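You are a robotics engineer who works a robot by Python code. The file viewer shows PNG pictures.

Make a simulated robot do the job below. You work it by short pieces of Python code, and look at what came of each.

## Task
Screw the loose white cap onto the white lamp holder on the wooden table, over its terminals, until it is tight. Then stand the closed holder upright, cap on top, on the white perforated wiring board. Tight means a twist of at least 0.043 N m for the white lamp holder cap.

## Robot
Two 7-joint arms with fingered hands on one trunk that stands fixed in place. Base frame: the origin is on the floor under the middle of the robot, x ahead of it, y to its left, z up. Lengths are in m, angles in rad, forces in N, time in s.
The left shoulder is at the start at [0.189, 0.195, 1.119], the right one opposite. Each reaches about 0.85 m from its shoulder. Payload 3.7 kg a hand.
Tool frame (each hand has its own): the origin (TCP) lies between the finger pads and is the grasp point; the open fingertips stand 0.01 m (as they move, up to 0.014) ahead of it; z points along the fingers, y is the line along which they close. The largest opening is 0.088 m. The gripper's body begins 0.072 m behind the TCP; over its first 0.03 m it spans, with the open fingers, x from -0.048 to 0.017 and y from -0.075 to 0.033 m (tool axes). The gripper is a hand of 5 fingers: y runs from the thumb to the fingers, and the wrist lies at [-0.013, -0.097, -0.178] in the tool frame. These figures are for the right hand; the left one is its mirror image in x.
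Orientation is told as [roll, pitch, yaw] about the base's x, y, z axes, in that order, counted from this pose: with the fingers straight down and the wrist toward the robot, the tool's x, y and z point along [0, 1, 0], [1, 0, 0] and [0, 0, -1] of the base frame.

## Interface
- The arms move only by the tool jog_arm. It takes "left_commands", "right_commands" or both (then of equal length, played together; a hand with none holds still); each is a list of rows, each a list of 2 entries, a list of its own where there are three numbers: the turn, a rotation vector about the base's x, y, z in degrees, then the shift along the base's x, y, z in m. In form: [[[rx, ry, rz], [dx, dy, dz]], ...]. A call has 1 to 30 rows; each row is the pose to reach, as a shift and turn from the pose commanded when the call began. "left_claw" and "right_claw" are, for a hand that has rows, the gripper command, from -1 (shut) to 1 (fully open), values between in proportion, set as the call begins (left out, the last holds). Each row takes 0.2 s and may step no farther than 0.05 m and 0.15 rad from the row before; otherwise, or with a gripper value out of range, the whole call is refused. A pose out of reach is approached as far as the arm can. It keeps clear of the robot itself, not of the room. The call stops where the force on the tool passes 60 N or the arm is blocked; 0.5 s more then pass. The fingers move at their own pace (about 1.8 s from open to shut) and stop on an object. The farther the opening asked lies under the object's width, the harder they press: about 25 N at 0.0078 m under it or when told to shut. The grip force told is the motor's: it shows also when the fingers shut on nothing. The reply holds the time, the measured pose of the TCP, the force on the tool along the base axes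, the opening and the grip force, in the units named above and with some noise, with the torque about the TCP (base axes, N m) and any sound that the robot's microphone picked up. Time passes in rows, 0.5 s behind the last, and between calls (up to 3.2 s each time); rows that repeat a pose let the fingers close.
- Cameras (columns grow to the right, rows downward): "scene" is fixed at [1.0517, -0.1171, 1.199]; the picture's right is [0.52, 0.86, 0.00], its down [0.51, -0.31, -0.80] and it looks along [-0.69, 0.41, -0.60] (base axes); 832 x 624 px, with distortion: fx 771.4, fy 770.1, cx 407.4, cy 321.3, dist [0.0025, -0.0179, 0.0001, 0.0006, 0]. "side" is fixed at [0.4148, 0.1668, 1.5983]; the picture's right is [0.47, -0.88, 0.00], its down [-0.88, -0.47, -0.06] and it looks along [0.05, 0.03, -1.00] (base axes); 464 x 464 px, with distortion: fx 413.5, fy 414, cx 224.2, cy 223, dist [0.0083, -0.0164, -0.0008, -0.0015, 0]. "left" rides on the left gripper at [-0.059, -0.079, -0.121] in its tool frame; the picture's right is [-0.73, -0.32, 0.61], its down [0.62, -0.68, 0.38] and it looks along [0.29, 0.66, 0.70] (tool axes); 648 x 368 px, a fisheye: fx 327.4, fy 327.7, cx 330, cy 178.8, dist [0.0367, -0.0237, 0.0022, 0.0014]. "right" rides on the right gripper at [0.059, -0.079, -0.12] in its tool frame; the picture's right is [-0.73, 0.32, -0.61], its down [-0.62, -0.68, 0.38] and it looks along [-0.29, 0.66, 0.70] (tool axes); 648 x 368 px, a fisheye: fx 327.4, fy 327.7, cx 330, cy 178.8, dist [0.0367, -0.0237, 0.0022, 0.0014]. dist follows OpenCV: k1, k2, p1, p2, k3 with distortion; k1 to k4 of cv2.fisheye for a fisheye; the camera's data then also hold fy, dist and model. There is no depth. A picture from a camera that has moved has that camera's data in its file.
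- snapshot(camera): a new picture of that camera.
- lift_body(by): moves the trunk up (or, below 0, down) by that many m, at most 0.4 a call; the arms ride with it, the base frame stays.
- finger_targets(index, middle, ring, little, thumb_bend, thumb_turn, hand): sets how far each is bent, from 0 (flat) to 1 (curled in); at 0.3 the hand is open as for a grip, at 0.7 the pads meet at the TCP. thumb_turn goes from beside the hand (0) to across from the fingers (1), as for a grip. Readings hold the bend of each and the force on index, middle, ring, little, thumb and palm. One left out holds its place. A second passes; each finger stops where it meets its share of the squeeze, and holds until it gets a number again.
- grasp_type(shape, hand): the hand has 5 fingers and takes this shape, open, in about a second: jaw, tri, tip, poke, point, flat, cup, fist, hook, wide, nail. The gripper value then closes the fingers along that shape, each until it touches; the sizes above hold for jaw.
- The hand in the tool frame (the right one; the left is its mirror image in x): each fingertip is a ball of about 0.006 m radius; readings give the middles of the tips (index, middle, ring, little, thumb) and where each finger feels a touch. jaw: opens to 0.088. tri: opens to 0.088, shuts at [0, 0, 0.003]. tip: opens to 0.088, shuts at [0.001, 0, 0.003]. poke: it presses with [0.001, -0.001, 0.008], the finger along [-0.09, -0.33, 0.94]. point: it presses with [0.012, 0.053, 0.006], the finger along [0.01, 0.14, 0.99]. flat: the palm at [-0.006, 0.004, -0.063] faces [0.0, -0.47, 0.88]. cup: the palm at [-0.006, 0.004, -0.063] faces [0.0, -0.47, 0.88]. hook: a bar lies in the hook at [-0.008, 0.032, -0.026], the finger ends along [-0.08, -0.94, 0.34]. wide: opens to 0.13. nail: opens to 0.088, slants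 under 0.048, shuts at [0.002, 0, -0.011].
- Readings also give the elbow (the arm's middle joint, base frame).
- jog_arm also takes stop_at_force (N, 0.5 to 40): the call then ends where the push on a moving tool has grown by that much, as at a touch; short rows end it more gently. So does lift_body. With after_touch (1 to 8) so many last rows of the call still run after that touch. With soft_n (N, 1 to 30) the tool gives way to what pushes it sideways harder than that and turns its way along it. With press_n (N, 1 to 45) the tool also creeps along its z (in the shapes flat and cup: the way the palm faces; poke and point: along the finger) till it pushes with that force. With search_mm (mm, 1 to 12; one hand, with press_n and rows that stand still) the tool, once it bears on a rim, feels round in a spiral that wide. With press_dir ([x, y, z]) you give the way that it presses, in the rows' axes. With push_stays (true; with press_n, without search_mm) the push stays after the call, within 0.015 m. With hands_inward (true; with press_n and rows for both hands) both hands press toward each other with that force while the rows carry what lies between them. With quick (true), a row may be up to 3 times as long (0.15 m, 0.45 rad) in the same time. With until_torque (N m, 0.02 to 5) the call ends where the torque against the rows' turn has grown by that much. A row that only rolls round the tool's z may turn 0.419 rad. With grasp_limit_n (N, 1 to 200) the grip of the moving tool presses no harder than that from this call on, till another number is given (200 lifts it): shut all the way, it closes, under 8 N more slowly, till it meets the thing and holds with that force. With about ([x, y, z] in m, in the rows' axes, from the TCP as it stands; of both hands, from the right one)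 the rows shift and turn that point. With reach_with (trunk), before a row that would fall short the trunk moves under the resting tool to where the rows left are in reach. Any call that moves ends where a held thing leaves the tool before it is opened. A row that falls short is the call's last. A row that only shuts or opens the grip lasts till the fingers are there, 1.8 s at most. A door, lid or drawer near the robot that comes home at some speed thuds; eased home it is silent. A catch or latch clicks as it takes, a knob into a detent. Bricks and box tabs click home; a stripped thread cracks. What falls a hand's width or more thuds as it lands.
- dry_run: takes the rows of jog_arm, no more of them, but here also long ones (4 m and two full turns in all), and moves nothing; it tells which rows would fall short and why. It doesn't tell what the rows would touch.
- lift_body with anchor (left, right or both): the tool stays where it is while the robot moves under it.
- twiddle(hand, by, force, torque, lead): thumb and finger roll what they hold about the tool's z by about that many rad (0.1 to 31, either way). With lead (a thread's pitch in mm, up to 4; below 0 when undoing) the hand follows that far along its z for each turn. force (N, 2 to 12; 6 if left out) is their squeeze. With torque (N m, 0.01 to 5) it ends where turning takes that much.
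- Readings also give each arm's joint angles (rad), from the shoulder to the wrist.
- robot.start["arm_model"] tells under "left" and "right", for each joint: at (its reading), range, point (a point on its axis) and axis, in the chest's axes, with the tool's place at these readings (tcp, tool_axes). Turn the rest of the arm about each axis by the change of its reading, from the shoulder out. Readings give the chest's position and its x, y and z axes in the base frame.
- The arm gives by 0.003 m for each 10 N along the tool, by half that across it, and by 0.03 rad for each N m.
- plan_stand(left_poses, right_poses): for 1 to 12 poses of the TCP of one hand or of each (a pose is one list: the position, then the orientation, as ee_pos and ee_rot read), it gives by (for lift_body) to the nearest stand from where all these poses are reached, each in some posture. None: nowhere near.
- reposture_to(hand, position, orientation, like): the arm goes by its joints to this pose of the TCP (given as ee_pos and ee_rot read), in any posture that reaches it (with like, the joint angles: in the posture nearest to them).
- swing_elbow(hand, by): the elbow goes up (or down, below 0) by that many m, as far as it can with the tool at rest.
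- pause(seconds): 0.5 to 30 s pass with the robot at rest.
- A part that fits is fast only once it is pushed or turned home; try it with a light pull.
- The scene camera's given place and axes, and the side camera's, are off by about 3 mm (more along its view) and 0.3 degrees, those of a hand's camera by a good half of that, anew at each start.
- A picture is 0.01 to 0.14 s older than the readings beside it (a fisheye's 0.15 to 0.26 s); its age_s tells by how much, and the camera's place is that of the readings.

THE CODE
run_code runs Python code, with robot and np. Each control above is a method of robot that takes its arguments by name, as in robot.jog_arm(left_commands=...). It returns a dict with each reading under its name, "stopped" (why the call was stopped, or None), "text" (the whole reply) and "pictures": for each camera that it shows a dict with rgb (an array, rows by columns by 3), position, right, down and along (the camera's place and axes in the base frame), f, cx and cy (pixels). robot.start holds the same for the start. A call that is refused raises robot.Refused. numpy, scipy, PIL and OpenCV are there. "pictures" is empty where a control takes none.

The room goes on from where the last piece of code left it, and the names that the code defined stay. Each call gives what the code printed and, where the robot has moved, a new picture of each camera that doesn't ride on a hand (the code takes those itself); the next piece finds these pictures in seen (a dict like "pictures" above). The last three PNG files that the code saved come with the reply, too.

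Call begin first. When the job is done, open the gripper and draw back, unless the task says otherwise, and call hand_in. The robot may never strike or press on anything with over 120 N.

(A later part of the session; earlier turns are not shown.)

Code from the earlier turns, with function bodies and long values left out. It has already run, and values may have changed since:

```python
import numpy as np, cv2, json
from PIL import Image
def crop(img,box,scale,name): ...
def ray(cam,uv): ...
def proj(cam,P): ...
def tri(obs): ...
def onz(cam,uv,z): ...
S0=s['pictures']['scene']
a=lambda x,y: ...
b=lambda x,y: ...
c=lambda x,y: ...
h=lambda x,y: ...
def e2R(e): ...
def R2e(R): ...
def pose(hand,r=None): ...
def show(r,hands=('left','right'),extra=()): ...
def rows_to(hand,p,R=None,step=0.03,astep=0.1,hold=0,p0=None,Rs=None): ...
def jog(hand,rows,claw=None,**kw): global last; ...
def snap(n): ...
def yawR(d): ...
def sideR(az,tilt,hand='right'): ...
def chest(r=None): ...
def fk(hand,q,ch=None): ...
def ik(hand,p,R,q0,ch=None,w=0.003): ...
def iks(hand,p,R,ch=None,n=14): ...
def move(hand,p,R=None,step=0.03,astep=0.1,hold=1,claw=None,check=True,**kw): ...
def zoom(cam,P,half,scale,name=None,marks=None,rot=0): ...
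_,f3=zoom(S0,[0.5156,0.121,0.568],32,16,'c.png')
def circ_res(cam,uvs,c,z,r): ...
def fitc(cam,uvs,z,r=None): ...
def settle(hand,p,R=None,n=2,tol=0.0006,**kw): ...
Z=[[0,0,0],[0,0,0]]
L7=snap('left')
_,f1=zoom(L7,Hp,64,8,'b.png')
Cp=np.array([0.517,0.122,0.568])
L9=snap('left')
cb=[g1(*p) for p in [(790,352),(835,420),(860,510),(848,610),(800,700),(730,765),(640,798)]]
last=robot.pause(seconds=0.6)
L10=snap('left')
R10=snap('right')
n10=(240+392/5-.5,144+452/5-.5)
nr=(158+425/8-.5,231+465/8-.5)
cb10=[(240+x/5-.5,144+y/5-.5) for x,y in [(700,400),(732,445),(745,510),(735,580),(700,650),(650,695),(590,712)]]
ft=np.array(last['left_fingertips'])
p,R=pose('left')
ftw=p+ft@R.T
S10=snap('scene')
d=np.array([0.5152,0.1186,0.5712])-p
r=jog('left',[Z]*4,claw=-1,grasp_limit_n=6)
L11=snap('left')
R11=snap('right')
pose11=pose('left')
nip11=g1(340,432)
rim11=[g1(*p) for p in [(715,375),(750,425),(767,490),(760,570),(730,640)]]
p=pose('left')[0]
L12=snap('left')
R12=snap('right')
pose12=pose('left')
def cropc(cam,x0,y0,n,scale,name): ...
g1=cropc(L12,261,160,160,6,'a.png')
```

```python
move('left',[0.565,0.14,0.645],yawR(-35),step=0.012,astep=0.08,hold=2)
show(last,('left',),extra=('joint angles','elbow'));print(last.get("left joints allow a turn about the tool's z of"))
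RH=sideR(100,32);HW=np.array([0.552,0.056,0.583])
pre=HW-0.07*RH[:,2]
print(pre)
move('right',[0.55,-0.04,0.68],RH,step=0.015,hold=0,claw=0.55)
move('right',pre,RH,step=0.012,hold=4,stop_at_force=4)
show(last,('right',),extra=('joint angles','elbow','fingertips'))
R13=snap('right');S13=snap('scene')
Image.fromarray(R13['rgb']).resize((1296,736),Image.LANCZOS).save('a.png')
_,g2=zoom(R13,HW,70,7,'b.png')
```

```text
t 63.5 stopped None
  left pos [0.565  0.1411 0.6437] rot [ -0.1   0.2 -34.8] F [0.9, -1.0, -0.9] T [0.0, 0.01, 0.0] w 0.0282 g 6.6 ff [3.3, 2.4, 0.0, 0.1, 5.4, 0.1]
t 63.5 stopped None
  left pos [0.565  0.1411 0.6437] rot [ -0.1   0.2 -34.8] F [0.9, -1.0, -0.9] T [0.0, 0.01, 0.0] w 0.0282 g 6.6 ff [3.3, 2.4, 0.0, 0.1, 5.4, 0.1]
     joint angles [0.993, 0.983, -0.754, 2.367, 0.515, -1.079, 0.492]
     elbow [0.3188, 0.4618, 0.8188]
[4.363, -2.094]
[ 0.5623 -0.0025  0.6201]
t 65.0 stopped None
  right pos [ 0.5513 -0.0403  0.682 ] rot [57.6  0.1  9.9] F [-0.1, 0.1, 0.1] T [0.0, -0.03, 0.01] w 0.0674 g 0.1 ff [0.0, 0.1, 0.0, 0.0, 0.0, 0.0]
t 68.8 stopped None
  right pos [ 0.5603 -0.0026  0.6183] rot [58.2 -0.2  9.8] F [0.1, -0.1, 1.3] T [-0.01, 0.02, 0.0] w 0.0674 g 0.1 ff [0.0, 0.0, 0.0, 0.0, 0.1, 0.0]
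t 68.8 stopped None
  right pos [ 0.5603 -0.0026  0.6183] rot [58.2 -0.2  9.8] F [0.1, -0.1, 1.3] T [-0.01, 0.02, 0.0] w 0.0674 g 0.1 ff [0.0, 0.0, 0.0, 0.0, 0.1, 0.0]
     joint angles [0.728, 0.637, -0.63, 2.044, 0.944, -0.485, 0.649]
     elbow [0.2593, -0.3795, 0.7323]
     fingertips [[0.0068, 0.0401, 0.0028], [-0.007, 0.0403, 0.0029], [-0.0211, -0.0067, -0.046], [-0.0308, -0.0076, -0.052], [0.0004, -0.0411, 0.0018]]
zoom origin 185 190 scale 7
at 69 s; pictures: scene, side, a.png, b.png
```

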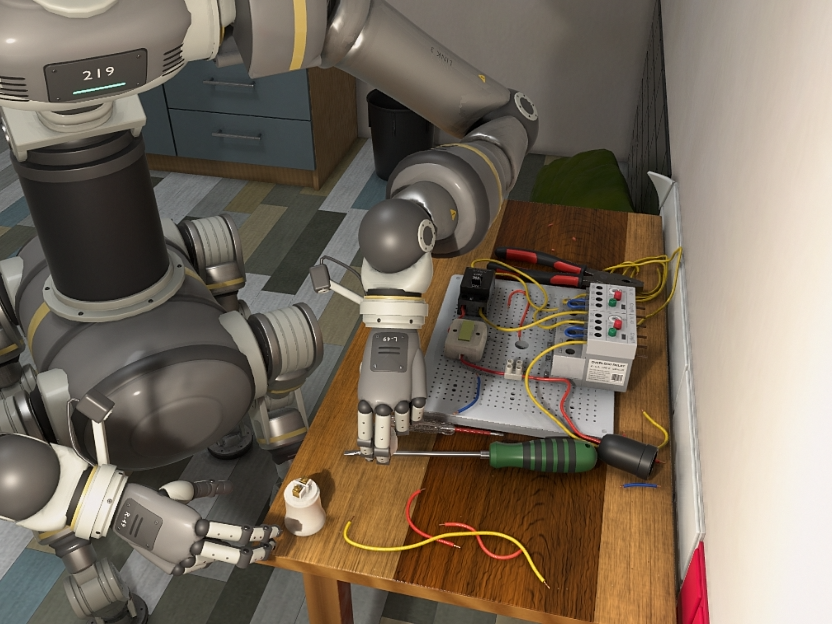

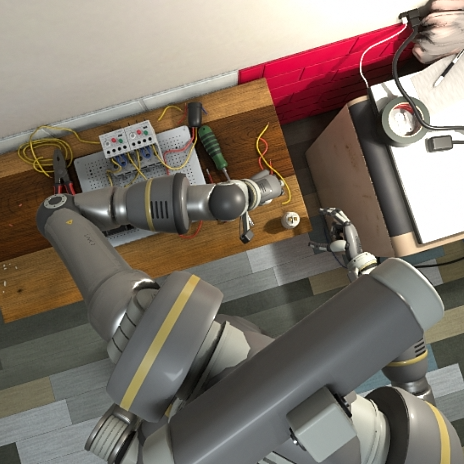

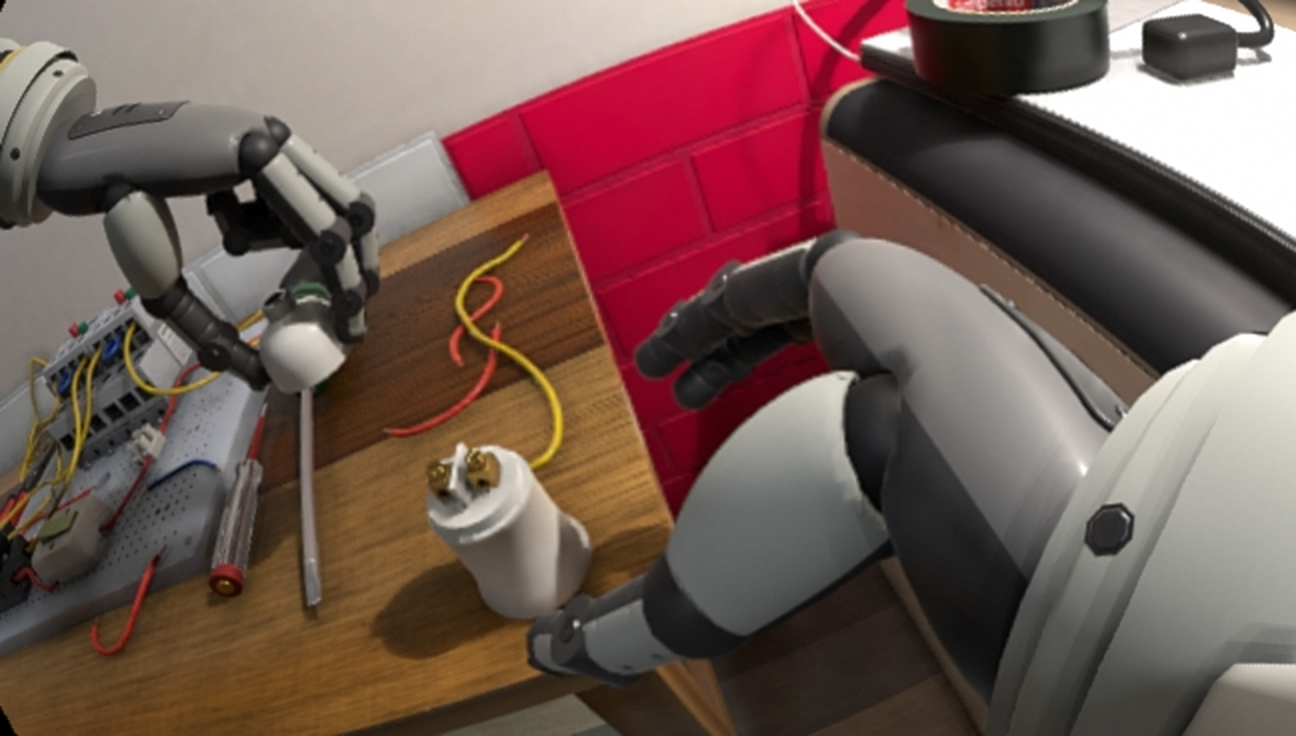

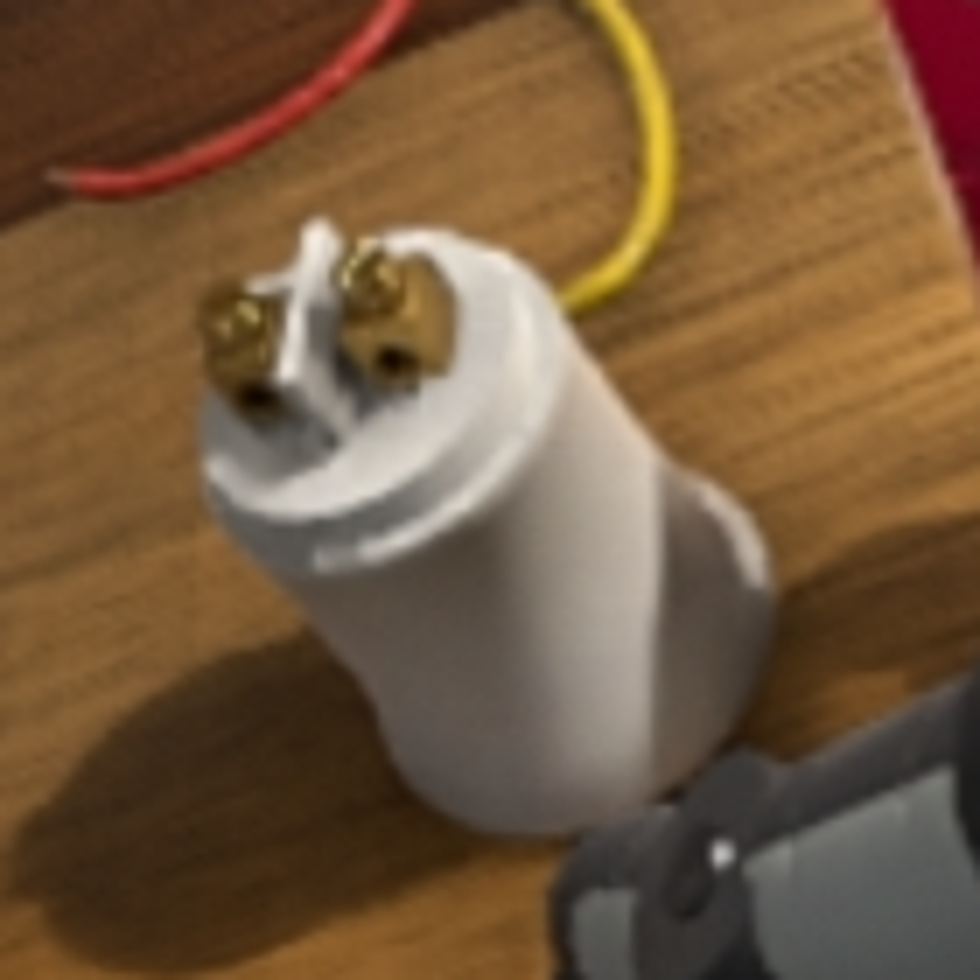

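```python
rb=[g2(*p) for p in [(775,610),(755,680),(700,765),(620,815),(530,837),(450,820),(395,765)]]
rs=[g2(*p) for p in [(565,340),(545,410),(490,495),(410,555),(330,575),(270,565)]]
rt=[g2(*p) for p in [(420,230),(490,255),(512,310),(490,380),(420,460),(340,505),(270,518),(215,485),(200,430)]]
print(fitc(R13,rb,0.561),fitc(R13,rb,0.561,0.0213))
for z in (0.600,0.603,0.606): print(z,fitc(R13,rs,z),fitc(R13,rs,z,0.0178),fitc(R13,rt,z+0.005))
print('rib',tri([(R13,g2(288,375)),(L7,f1(410,467))]),tri([(R13,g2(320,228)),(L7,f1(190,418))]))
ft=np.array(last['right_fingertips']);p,R=pose('right');zoom(R13,p,110,4,'a.png',marks=p+ft@R.T);
```

```text
(array([0.549 , 0.057 , 0.0214]), np.float64(0.00016)) (array([0.5489, 0.0569]), np.float64(0.00016))
0.6 (array([0.549 , 0.0572, 0.0176]), np.float64(0.00027)) (array([0.5491, 0.0574]), np.float64(0.00027)) (array([0.5494, 0.0579, 0.0155]), np.float64(0.00027))
0.603 (array([0.5477, 0.0538, 0.0172]), np.float64(0.00026)) (array([0.548 , 0.0546]), np.float64(0.00031)) (array([0.548 , 0.0544, 0.0151]), np.float64(0.00026))
0.606 (array([0.5464, 0.0505, 0.0168]), np.float64(0.00025)) (array([0.5469, 0.0517]), np.float64(0.00037)) (array([0.5467, 0.051 , 0.0147]), np.float64(0.00026))
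rib (array([0.5421, 0.0501, 0.6165]), [0.00046035578004757045, 0.0004603557800477928]) (array([0.5565, 0.0603, 0.6156]), [0.0008071494385216031, 0.0008071494385215514])
zoom origin 208 127 scale 4
at 69 s; pictures: a.png
```

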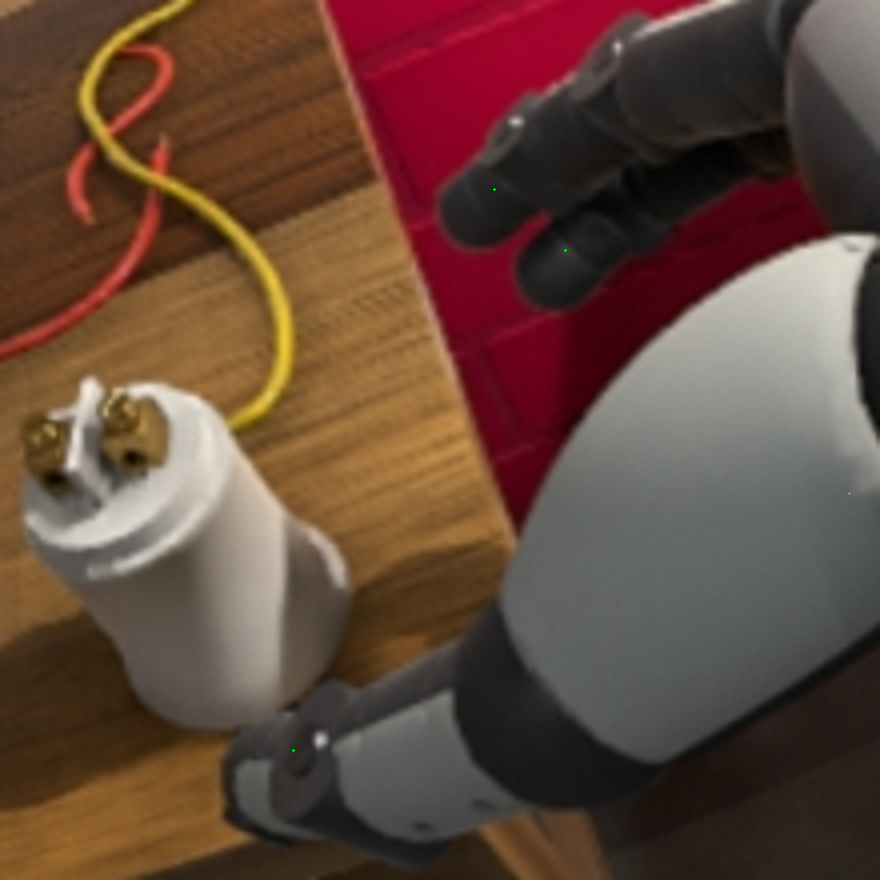

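```python
def fixR(c):
    c=dict(c);c['cx']=330-2.5;c['cy']=178.8+3;return c
print(fitc(fixR(R13),rb,0.561),fitc(fixR(R13),rs,0.602),fitc(fixR(R13),rt,0.607))
RH=sideR(100,30);HW=np.array([0.5518,0.0548,0.581])
move('right',HW-0.025*RH[:,2],RH,step=0.006,hold=2,stop_at_force=3)
move('right',HW,RH,step=0.003,hold=3,stop_at_force=2.5)
show(last,('right',),extra=('fingertips','touch'))
R14=snap('right');S14=snap('scene');L14=snap('left')
_,g2=zoom(R14,HW,90,5,'b.png');zoom(S14,HW+[0,-0.03,0],100,5,'a.png');Image.fromarray(L14['rgb']).resize((1296,736),Image.LANCZOS).save('c.png')
```

```text
(array([0.5516, 0.0566, 0.0214]), np.float64(0.00016)) (array([0.5505, 0.0548, 0.0173]), np.float64(0.00028)) (array([0.5509, 0.0555, 0.0153]), np.float64(0.00028))
t 71.2 stopped None
  right pos [0.5551 0.0329 0.5949] rot [60.4  0.  10.3] F [0.7, 0.4, 0.0] T [-0.02, 0.0, 0.0] w 0.0674 g 0.0 ff [0.1, 0.1, 0.1, 0.0, 0.0, 0.0]
t 73.8 stopped None
  right pos [0.5536 0.0545 0.5799] rot [59.9 -0.1 10. ] F [-0.4, 0.2, 0.3] T [-0.05, 0.0, 0.0] w 0.0674 g 0.0 ff [0.0, 0.1, 0.1, 0.3, 0.1, 0.0]
t 73.8 stopped None
  right pos [0.5536 0.0545 0.5799] rot [59.9 -0.1 10. ] F [-0.4, 0.2, 0.3] T [-0.05, 0.0, 0.0] w 0.0674 g 0.0 ff [0.0, 0.1, 0.1, 0.3, 0.1, 0.0]
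     fingertips [[0.0068, 0.0401, 0.0028], [-0.007, 0.0403, 0.0029], [-0.0211, -0.0067, -0.046], [-0.0308, -0.0076, -0.052], [0.0004, -0.0411, 0.0018]]
     touch None
zoom origin 228 148 scale 5
zoom origin 171 414 scale 5
at 74 s; pictures: scene, side, b.png, a.png, c.png
```

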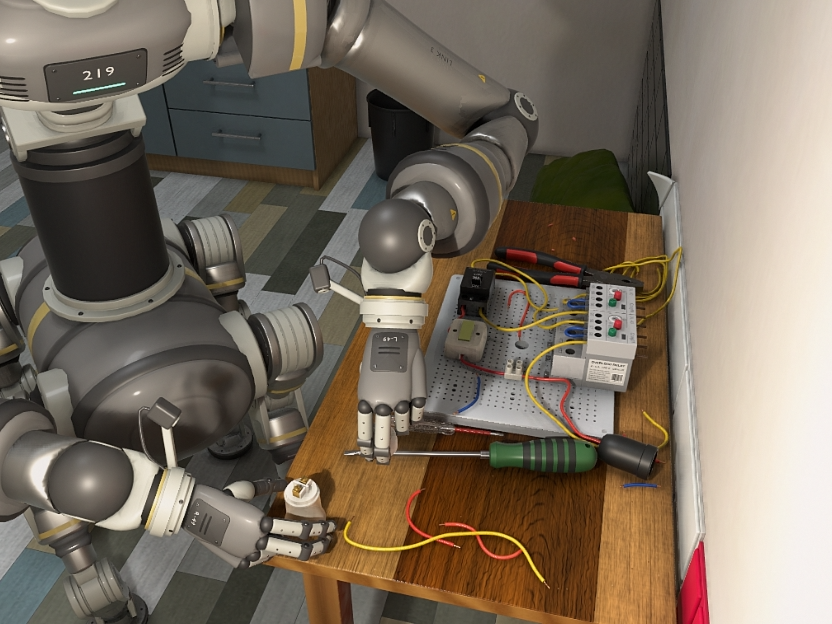

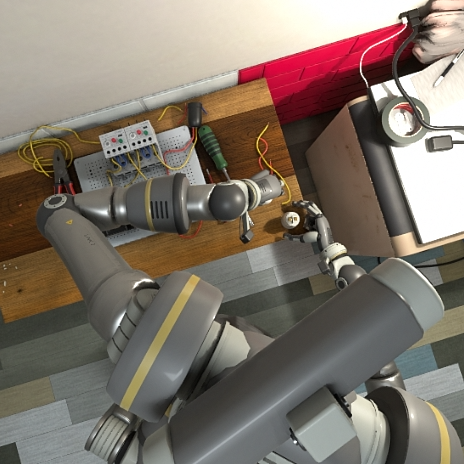

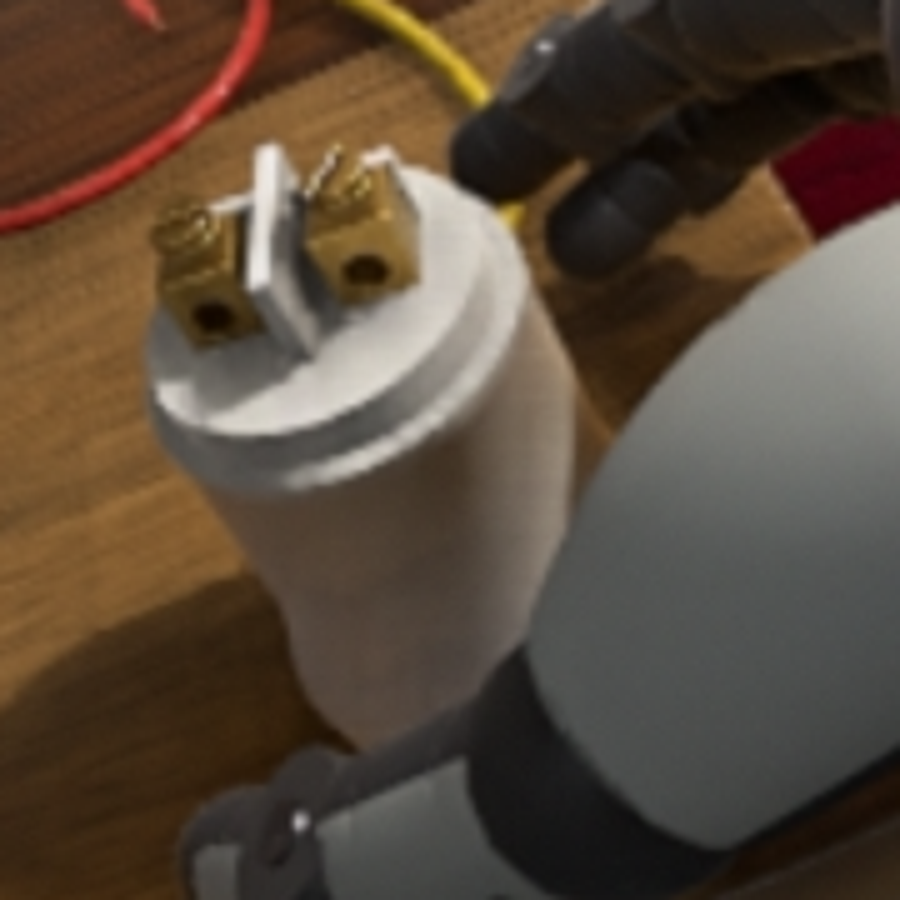

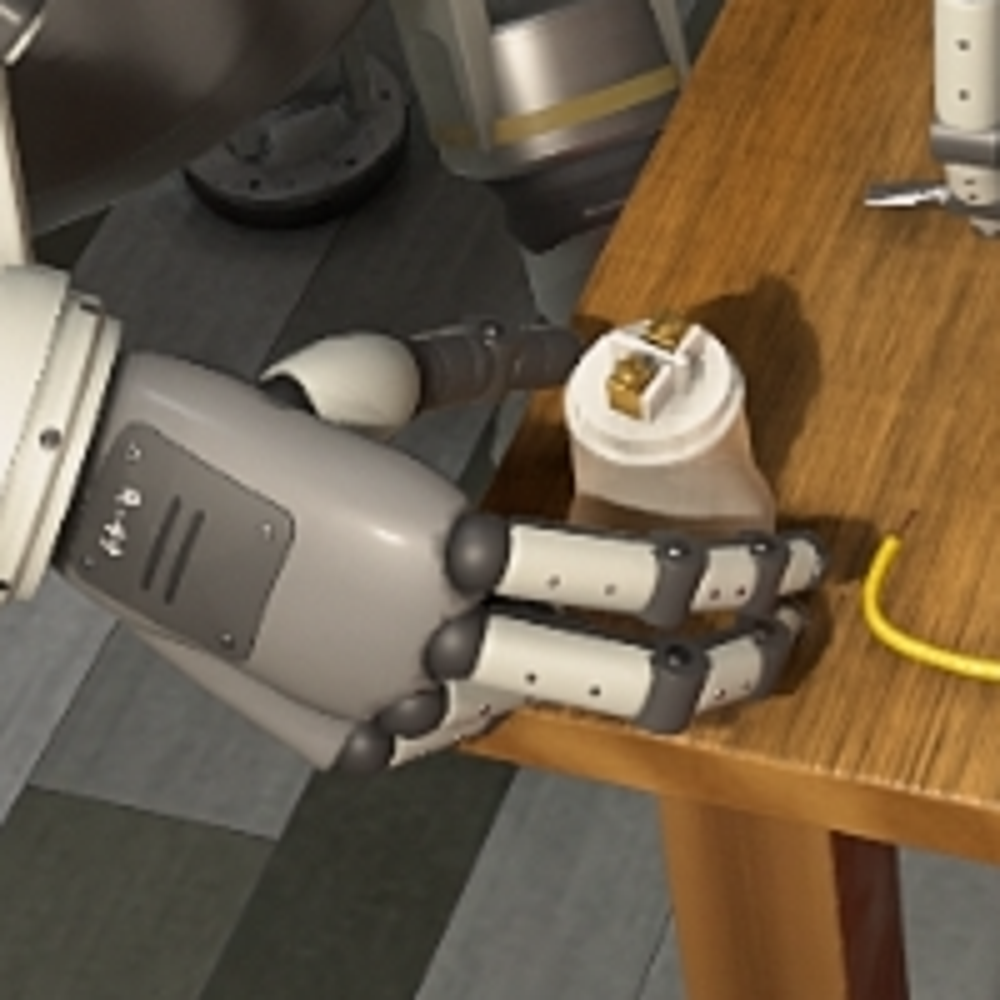

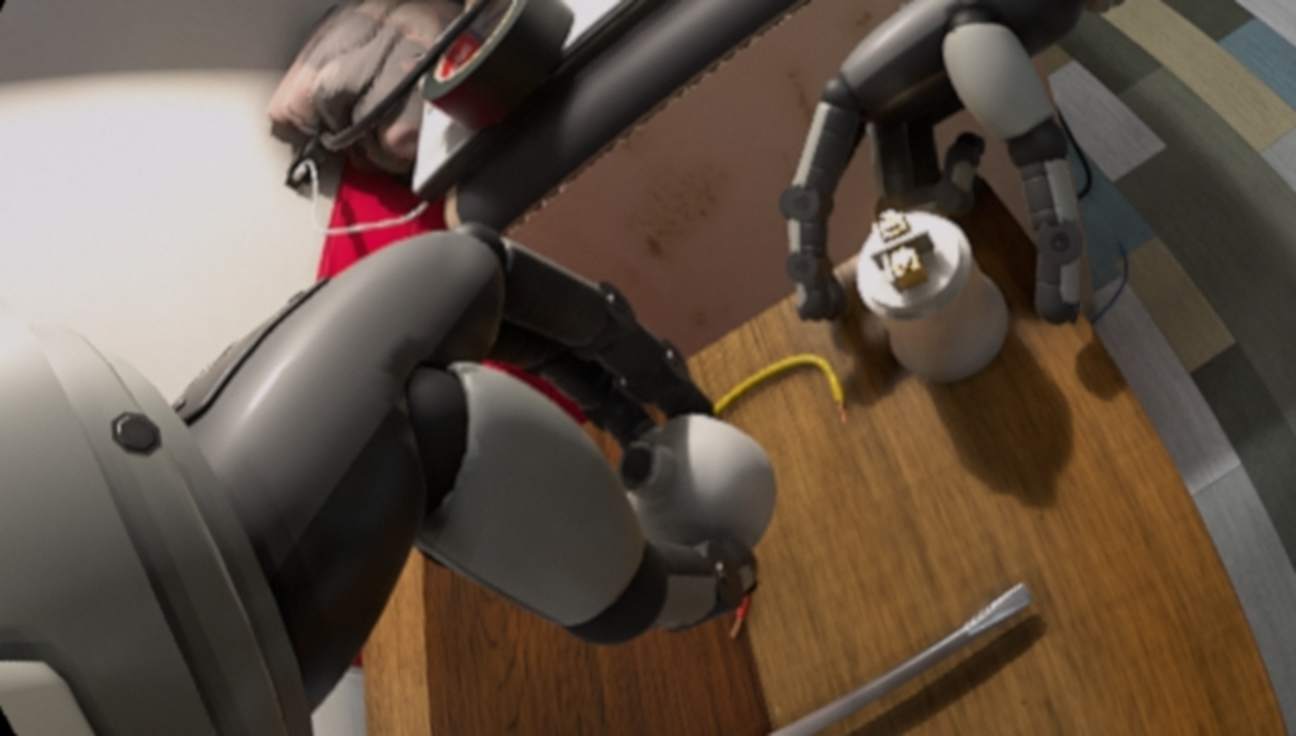

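```python
r=jog('right',[[[0,0,0],[-0.0015,0,0.0012]]]*4);show(r,('right',))
r=jog('right',[Z]*4,claw=-1,grasp_limit_n=12);show(r,('right',),extra=('fingertips','touch','mean force'))
last=robot.pause(seconds=1.5);show(last,('right',),extra=('fingertips','touch','mean force'))
R15=snap('right');S15=snap('scene');L15=snap('left')
g2=cropc(R15,228,148,180,5,'b.png');g3=cropc(S15,255,460,100,10,'a.png');_,g1=zoom(L15,[0.551,0.056,0.585],64,8,'c.png')
```

```text
t 74.7 stopped None
  right pos [0.5512 0.0555 0.5807] rot [59.9 -0.1 10. ] F [-1.3, -0.5, -0.3] T [0.01, 0.01, 0.01] w 0.0674 g 0.1 ff [0.0, 0.0, 0.1, 0.1, 0.1, 0.0]
t 77.2 stopped None
  right pos [0.5513 0.0554 0.5807] rot [59.9 -0.1 10. ] F [-0.2, 0.2, 0.2] T [0.0, 0.02, -0.02] w 0.0302 g 12.4 ff [5.1, 6.1, 0.0, 0.1, 11.0, 0.0]
     fingertips [[0.0061, 0.018, 0.0035], [-0.007, 0.0209, 0.0031], [-0.021, -0.0063, -0.0523], [-0.0297, -0.0065, -0.0574], [0.0005, -0.0225, 0.0019]]
     touch [[0.007, 0.0146, 0.0013], [-0.0072, 0.0168, 0.004], None, None, [-0.0017, -0.0201, 0.0017]]
     mean force [-0.03, -0.18, 0.25]
t 78.7 stopped None
  right pos [0.5513 0.0554 0.5807] rot [59.9 -0.1 10. ] F [0.6, -0.5, 0.4] T [0.0, 0.0, 0.01] w 0.0302 g 12.0 ff [5.1, 6.1, 0.1, 0.0, 11.0, 0.0]
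     fingertips [[0.0061, 0.018, 0.0035], [-0.007, 0.0209, 0.0031], [-0.0211, -0.0039, -0.0546], [-0.0307, -0.0052, -0.059], [0.0005, -0.0225, 0.0019]]
     touch [[0.0065, 0.0146, 0.0023], [-0.007, 0.017, 0.0042], None, None, [-0.0008, -0.0194, 0.0016]]
     mean force [0.05, -0.1, -0.06]
zoom origin 400 81 scale 8
at 79 s; pictures: scene, side, b.png, a.png, c.png
```

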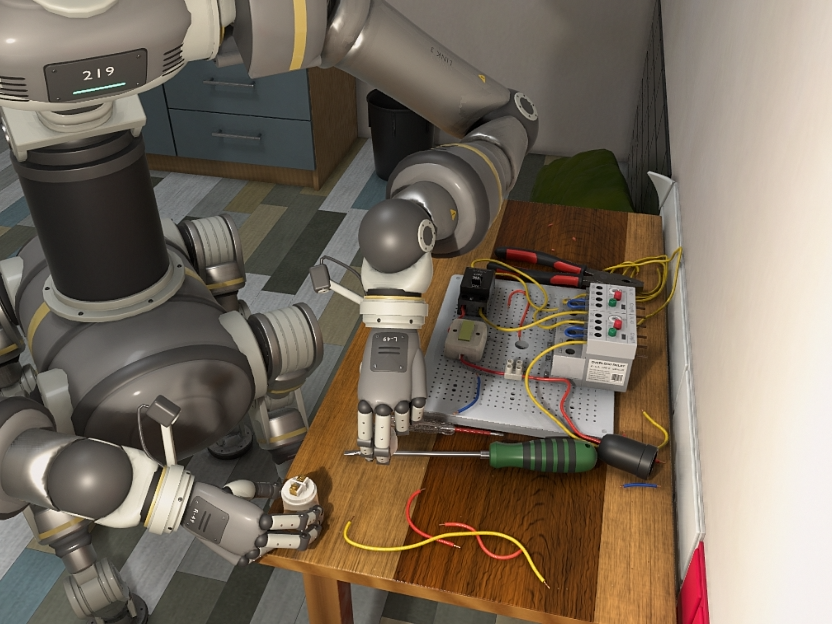

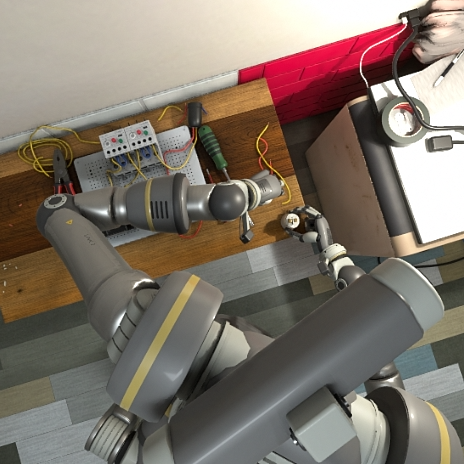

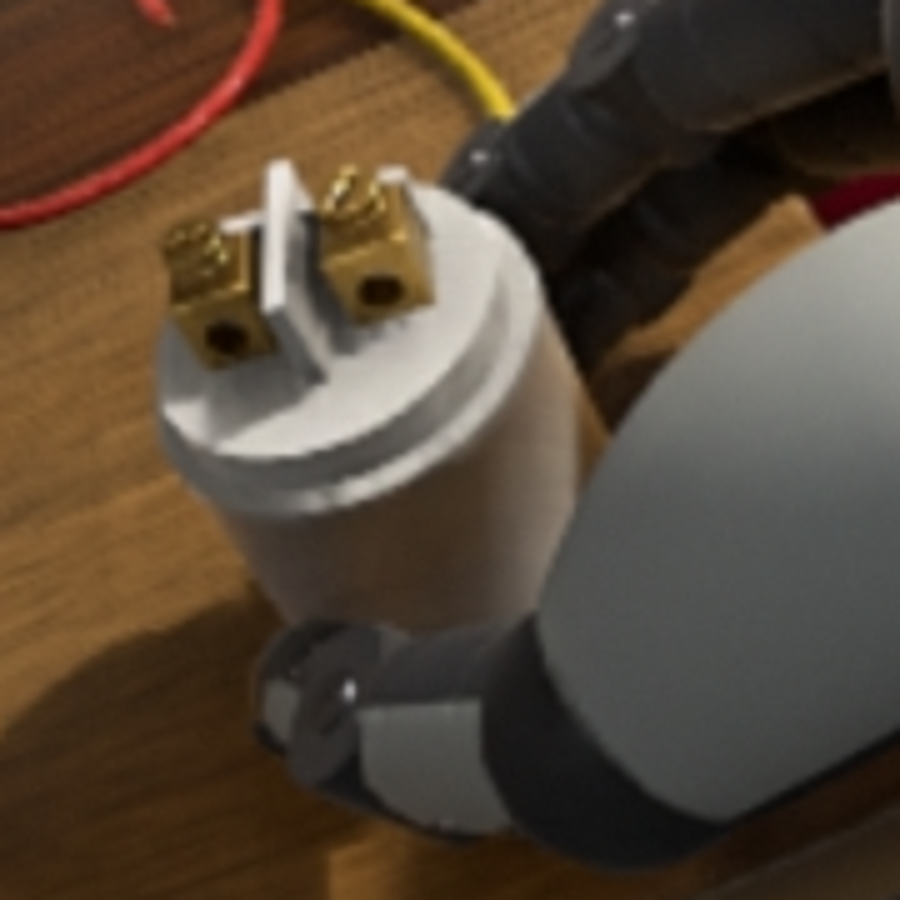

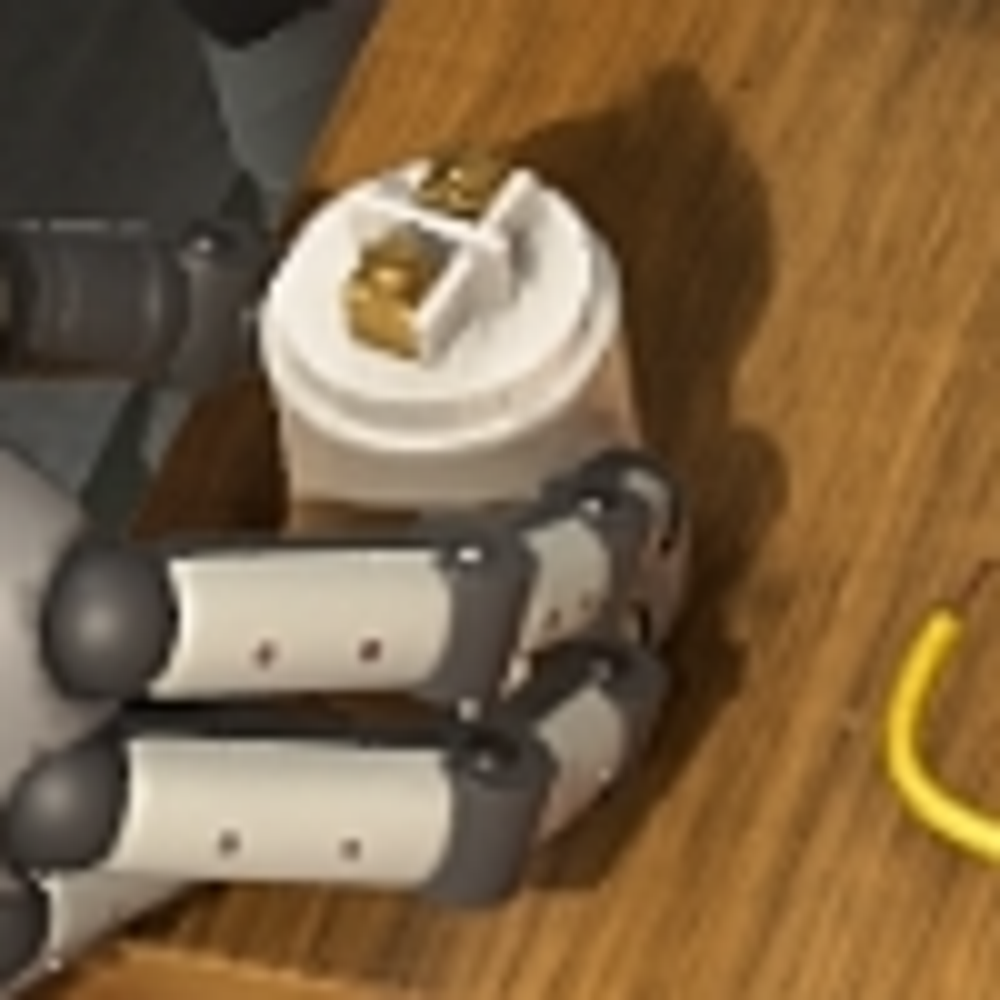

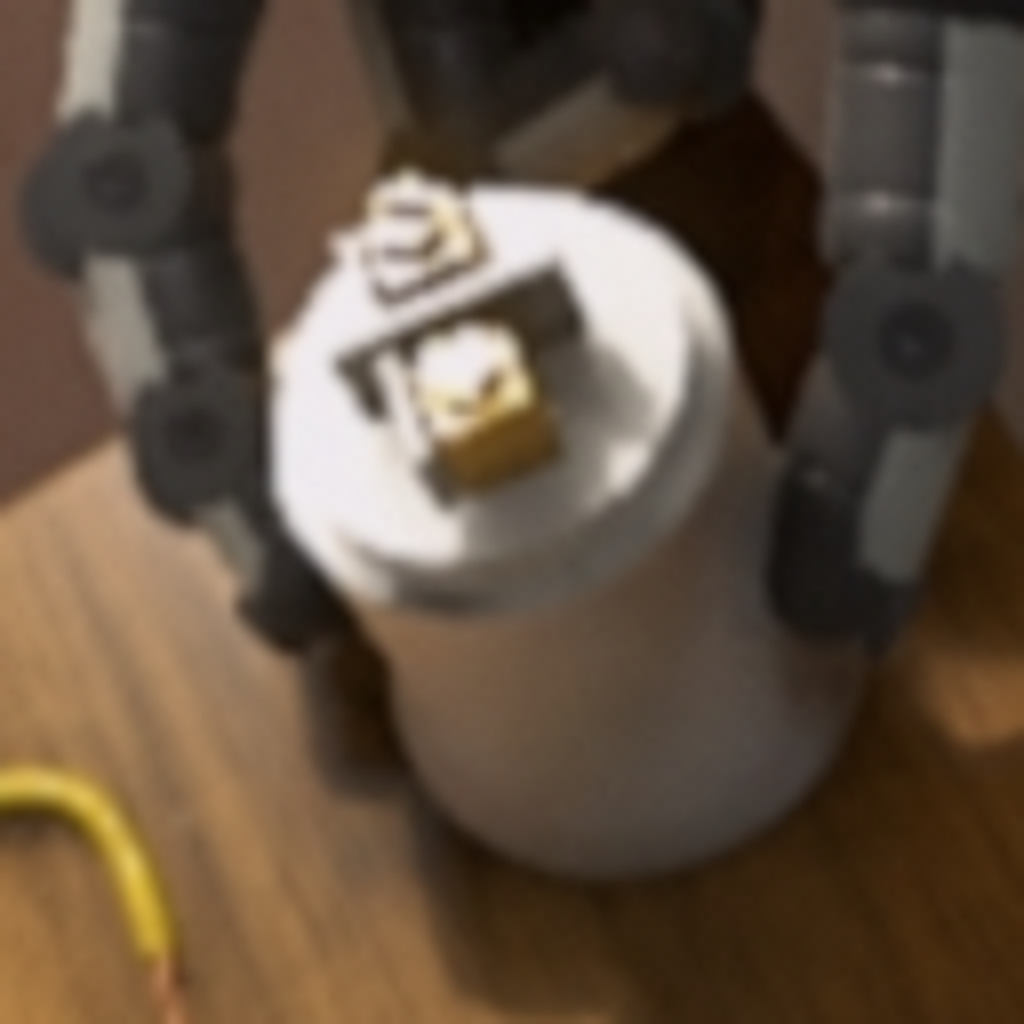

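```python
g0=cropc(L14,400,81,128,8,'a.png')
A=np.array(Image.open('a.png')).astype(float);B=np.array(Image.open('c.png')).astype(float)
ga=A.mean(2);gb=B.mean(2)
Image.fromarray(np.clip(np.stack([ga,gb,gb],2)*1.6,0,255).astype(np.uint8)).save('b.png')
lb=[g1(*p) for p in [(400,740),(440,810),(520,862),(610,880),(710,862),(800,800),(855,720)]]
ls=[g1(*p) for p in [(728,340),(728,420),(690,500),(610,580),(510,618),(410,615),(330,580),(280,510)]]
lt=[g1(*p) for p in [(500,187),(600,200),(670,250),(688,330),(670,420),(610,495),(520,550),(420,560),(335,525),(275,430),(290,340)]]
print(fitc(L15,lb,0.561),fitc(L15,ls,0.601),fitc(L15,lt,0.606))
rs=[g2(*p) for p in [(540,280),(535,340),(490,410),(410,478),(320,517),(240,515),(190,485)]]
rt=[g2(*p) for p in [(440,187),(490,225),(500,275),(465,350),(390,415),(300,455),(220,458),(170,420),(160,360)]]
print(fitc(fixR(R15),rs,0.601),fitc(fixR(R15),rt,0.606))
```

```text
(array([0.548 , 0.0546, 0.0221]), np.float64(0.00012)) (array([0.5481, 0.0539, 0.0183]), np.float64(9e-05)) (array([0.5477, 0.0538, 0.0159]), np.float64(0.00024))
(array([0.5482, 0.0568, 0.0179]), np.float64(0.0003)) (array([0.5481, 0.0562, 0.0157]), np.float64(0.00028))
at 79 s; pictures: a.png, b.png
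```

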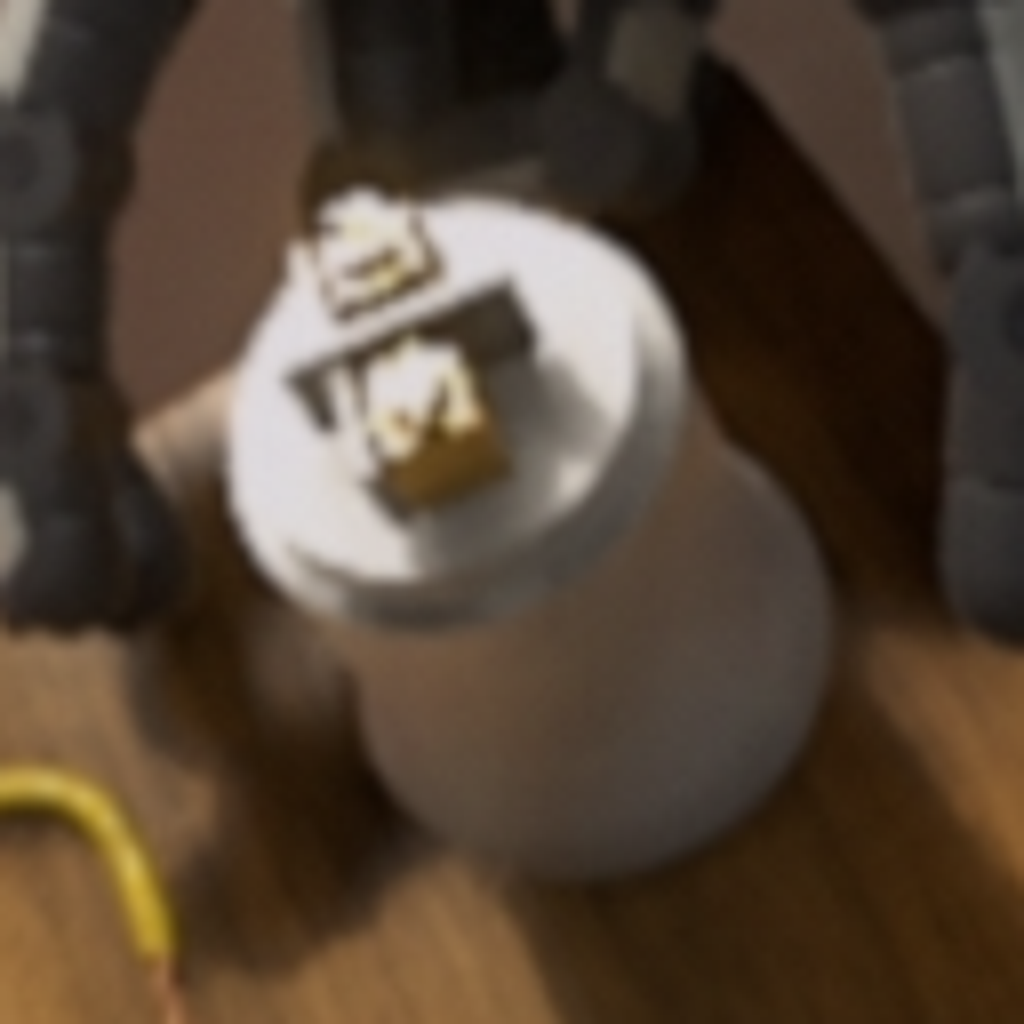

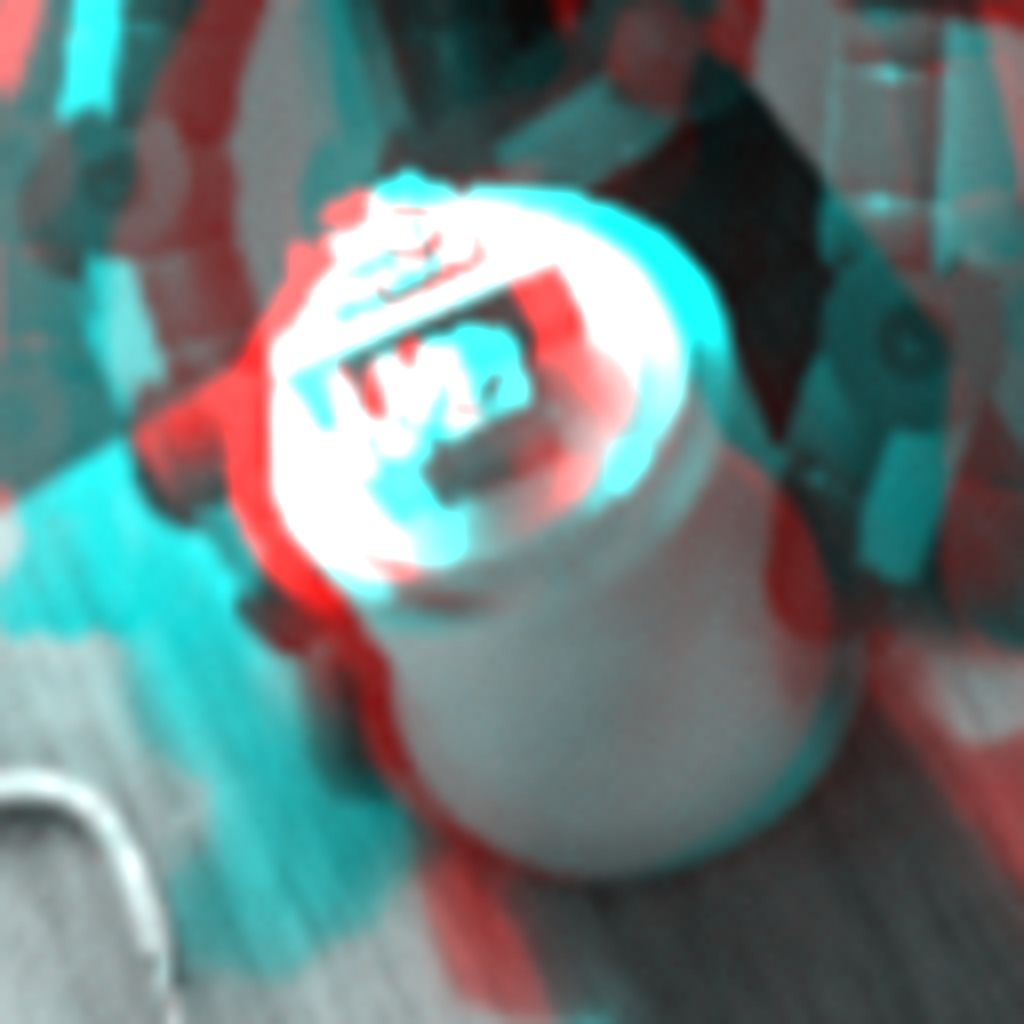

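```python
AX=np.array([0.5479,0.0542])
RL=yawR(-35)
off=np.array([-0.0005,-0.0013,0.0116])
tgt=np.r_[AX-(RL@off)[:2],0.636];print(tgt)
move('left',[tgt[0],tgt[1]+0.03,0.645],RL,step=0.01,hold=3)
L16=snap('left')
move('left',tgt,RL,step=0.005,hold=4,stop_at_force=3)
L17=snap('left');R17=snap('right');pose17=pose('left');S17=snap('scene')
_,g1=zoom(L16,np.r_[AX,0.605],64,8,'a.png')
g1b=cropc(L17,281,160,160,6,'b.png');_,g2=zoom(R17,np.r_[AX,0.615],90,5,'c.png')
```

```text
[0.5493 0.0539 0.636 ]
t 80.6 stopped None
  left pos [0.55   0.0834 0.6445] rot [  0.3   0.3 -35. ] F [1.1, -0.1, -0.4] T [0.01, -0.02, 0.04] w 0.0278 g 5.6 ff [3.5, 1.9, 0.0, 0.0, 5.4, 0.1]
t 83.0 stopped None
  left pos [0.5488 0.0532 0.6367] rot [ -0.1  -0.2 -35. ] F [-0.3, -0.4, -0.1] T [-0.01, 0.0, 0.04] w 0.0278 g 6.2 ff [3.5, 1.8, 0.1, 0.0, 5.4, 0.0]
zoom origin 337 150 scale 8
zoom origin 199 103 scale 5
at 83 s; pictures: scene, side, a.png, b.png, c.png
```

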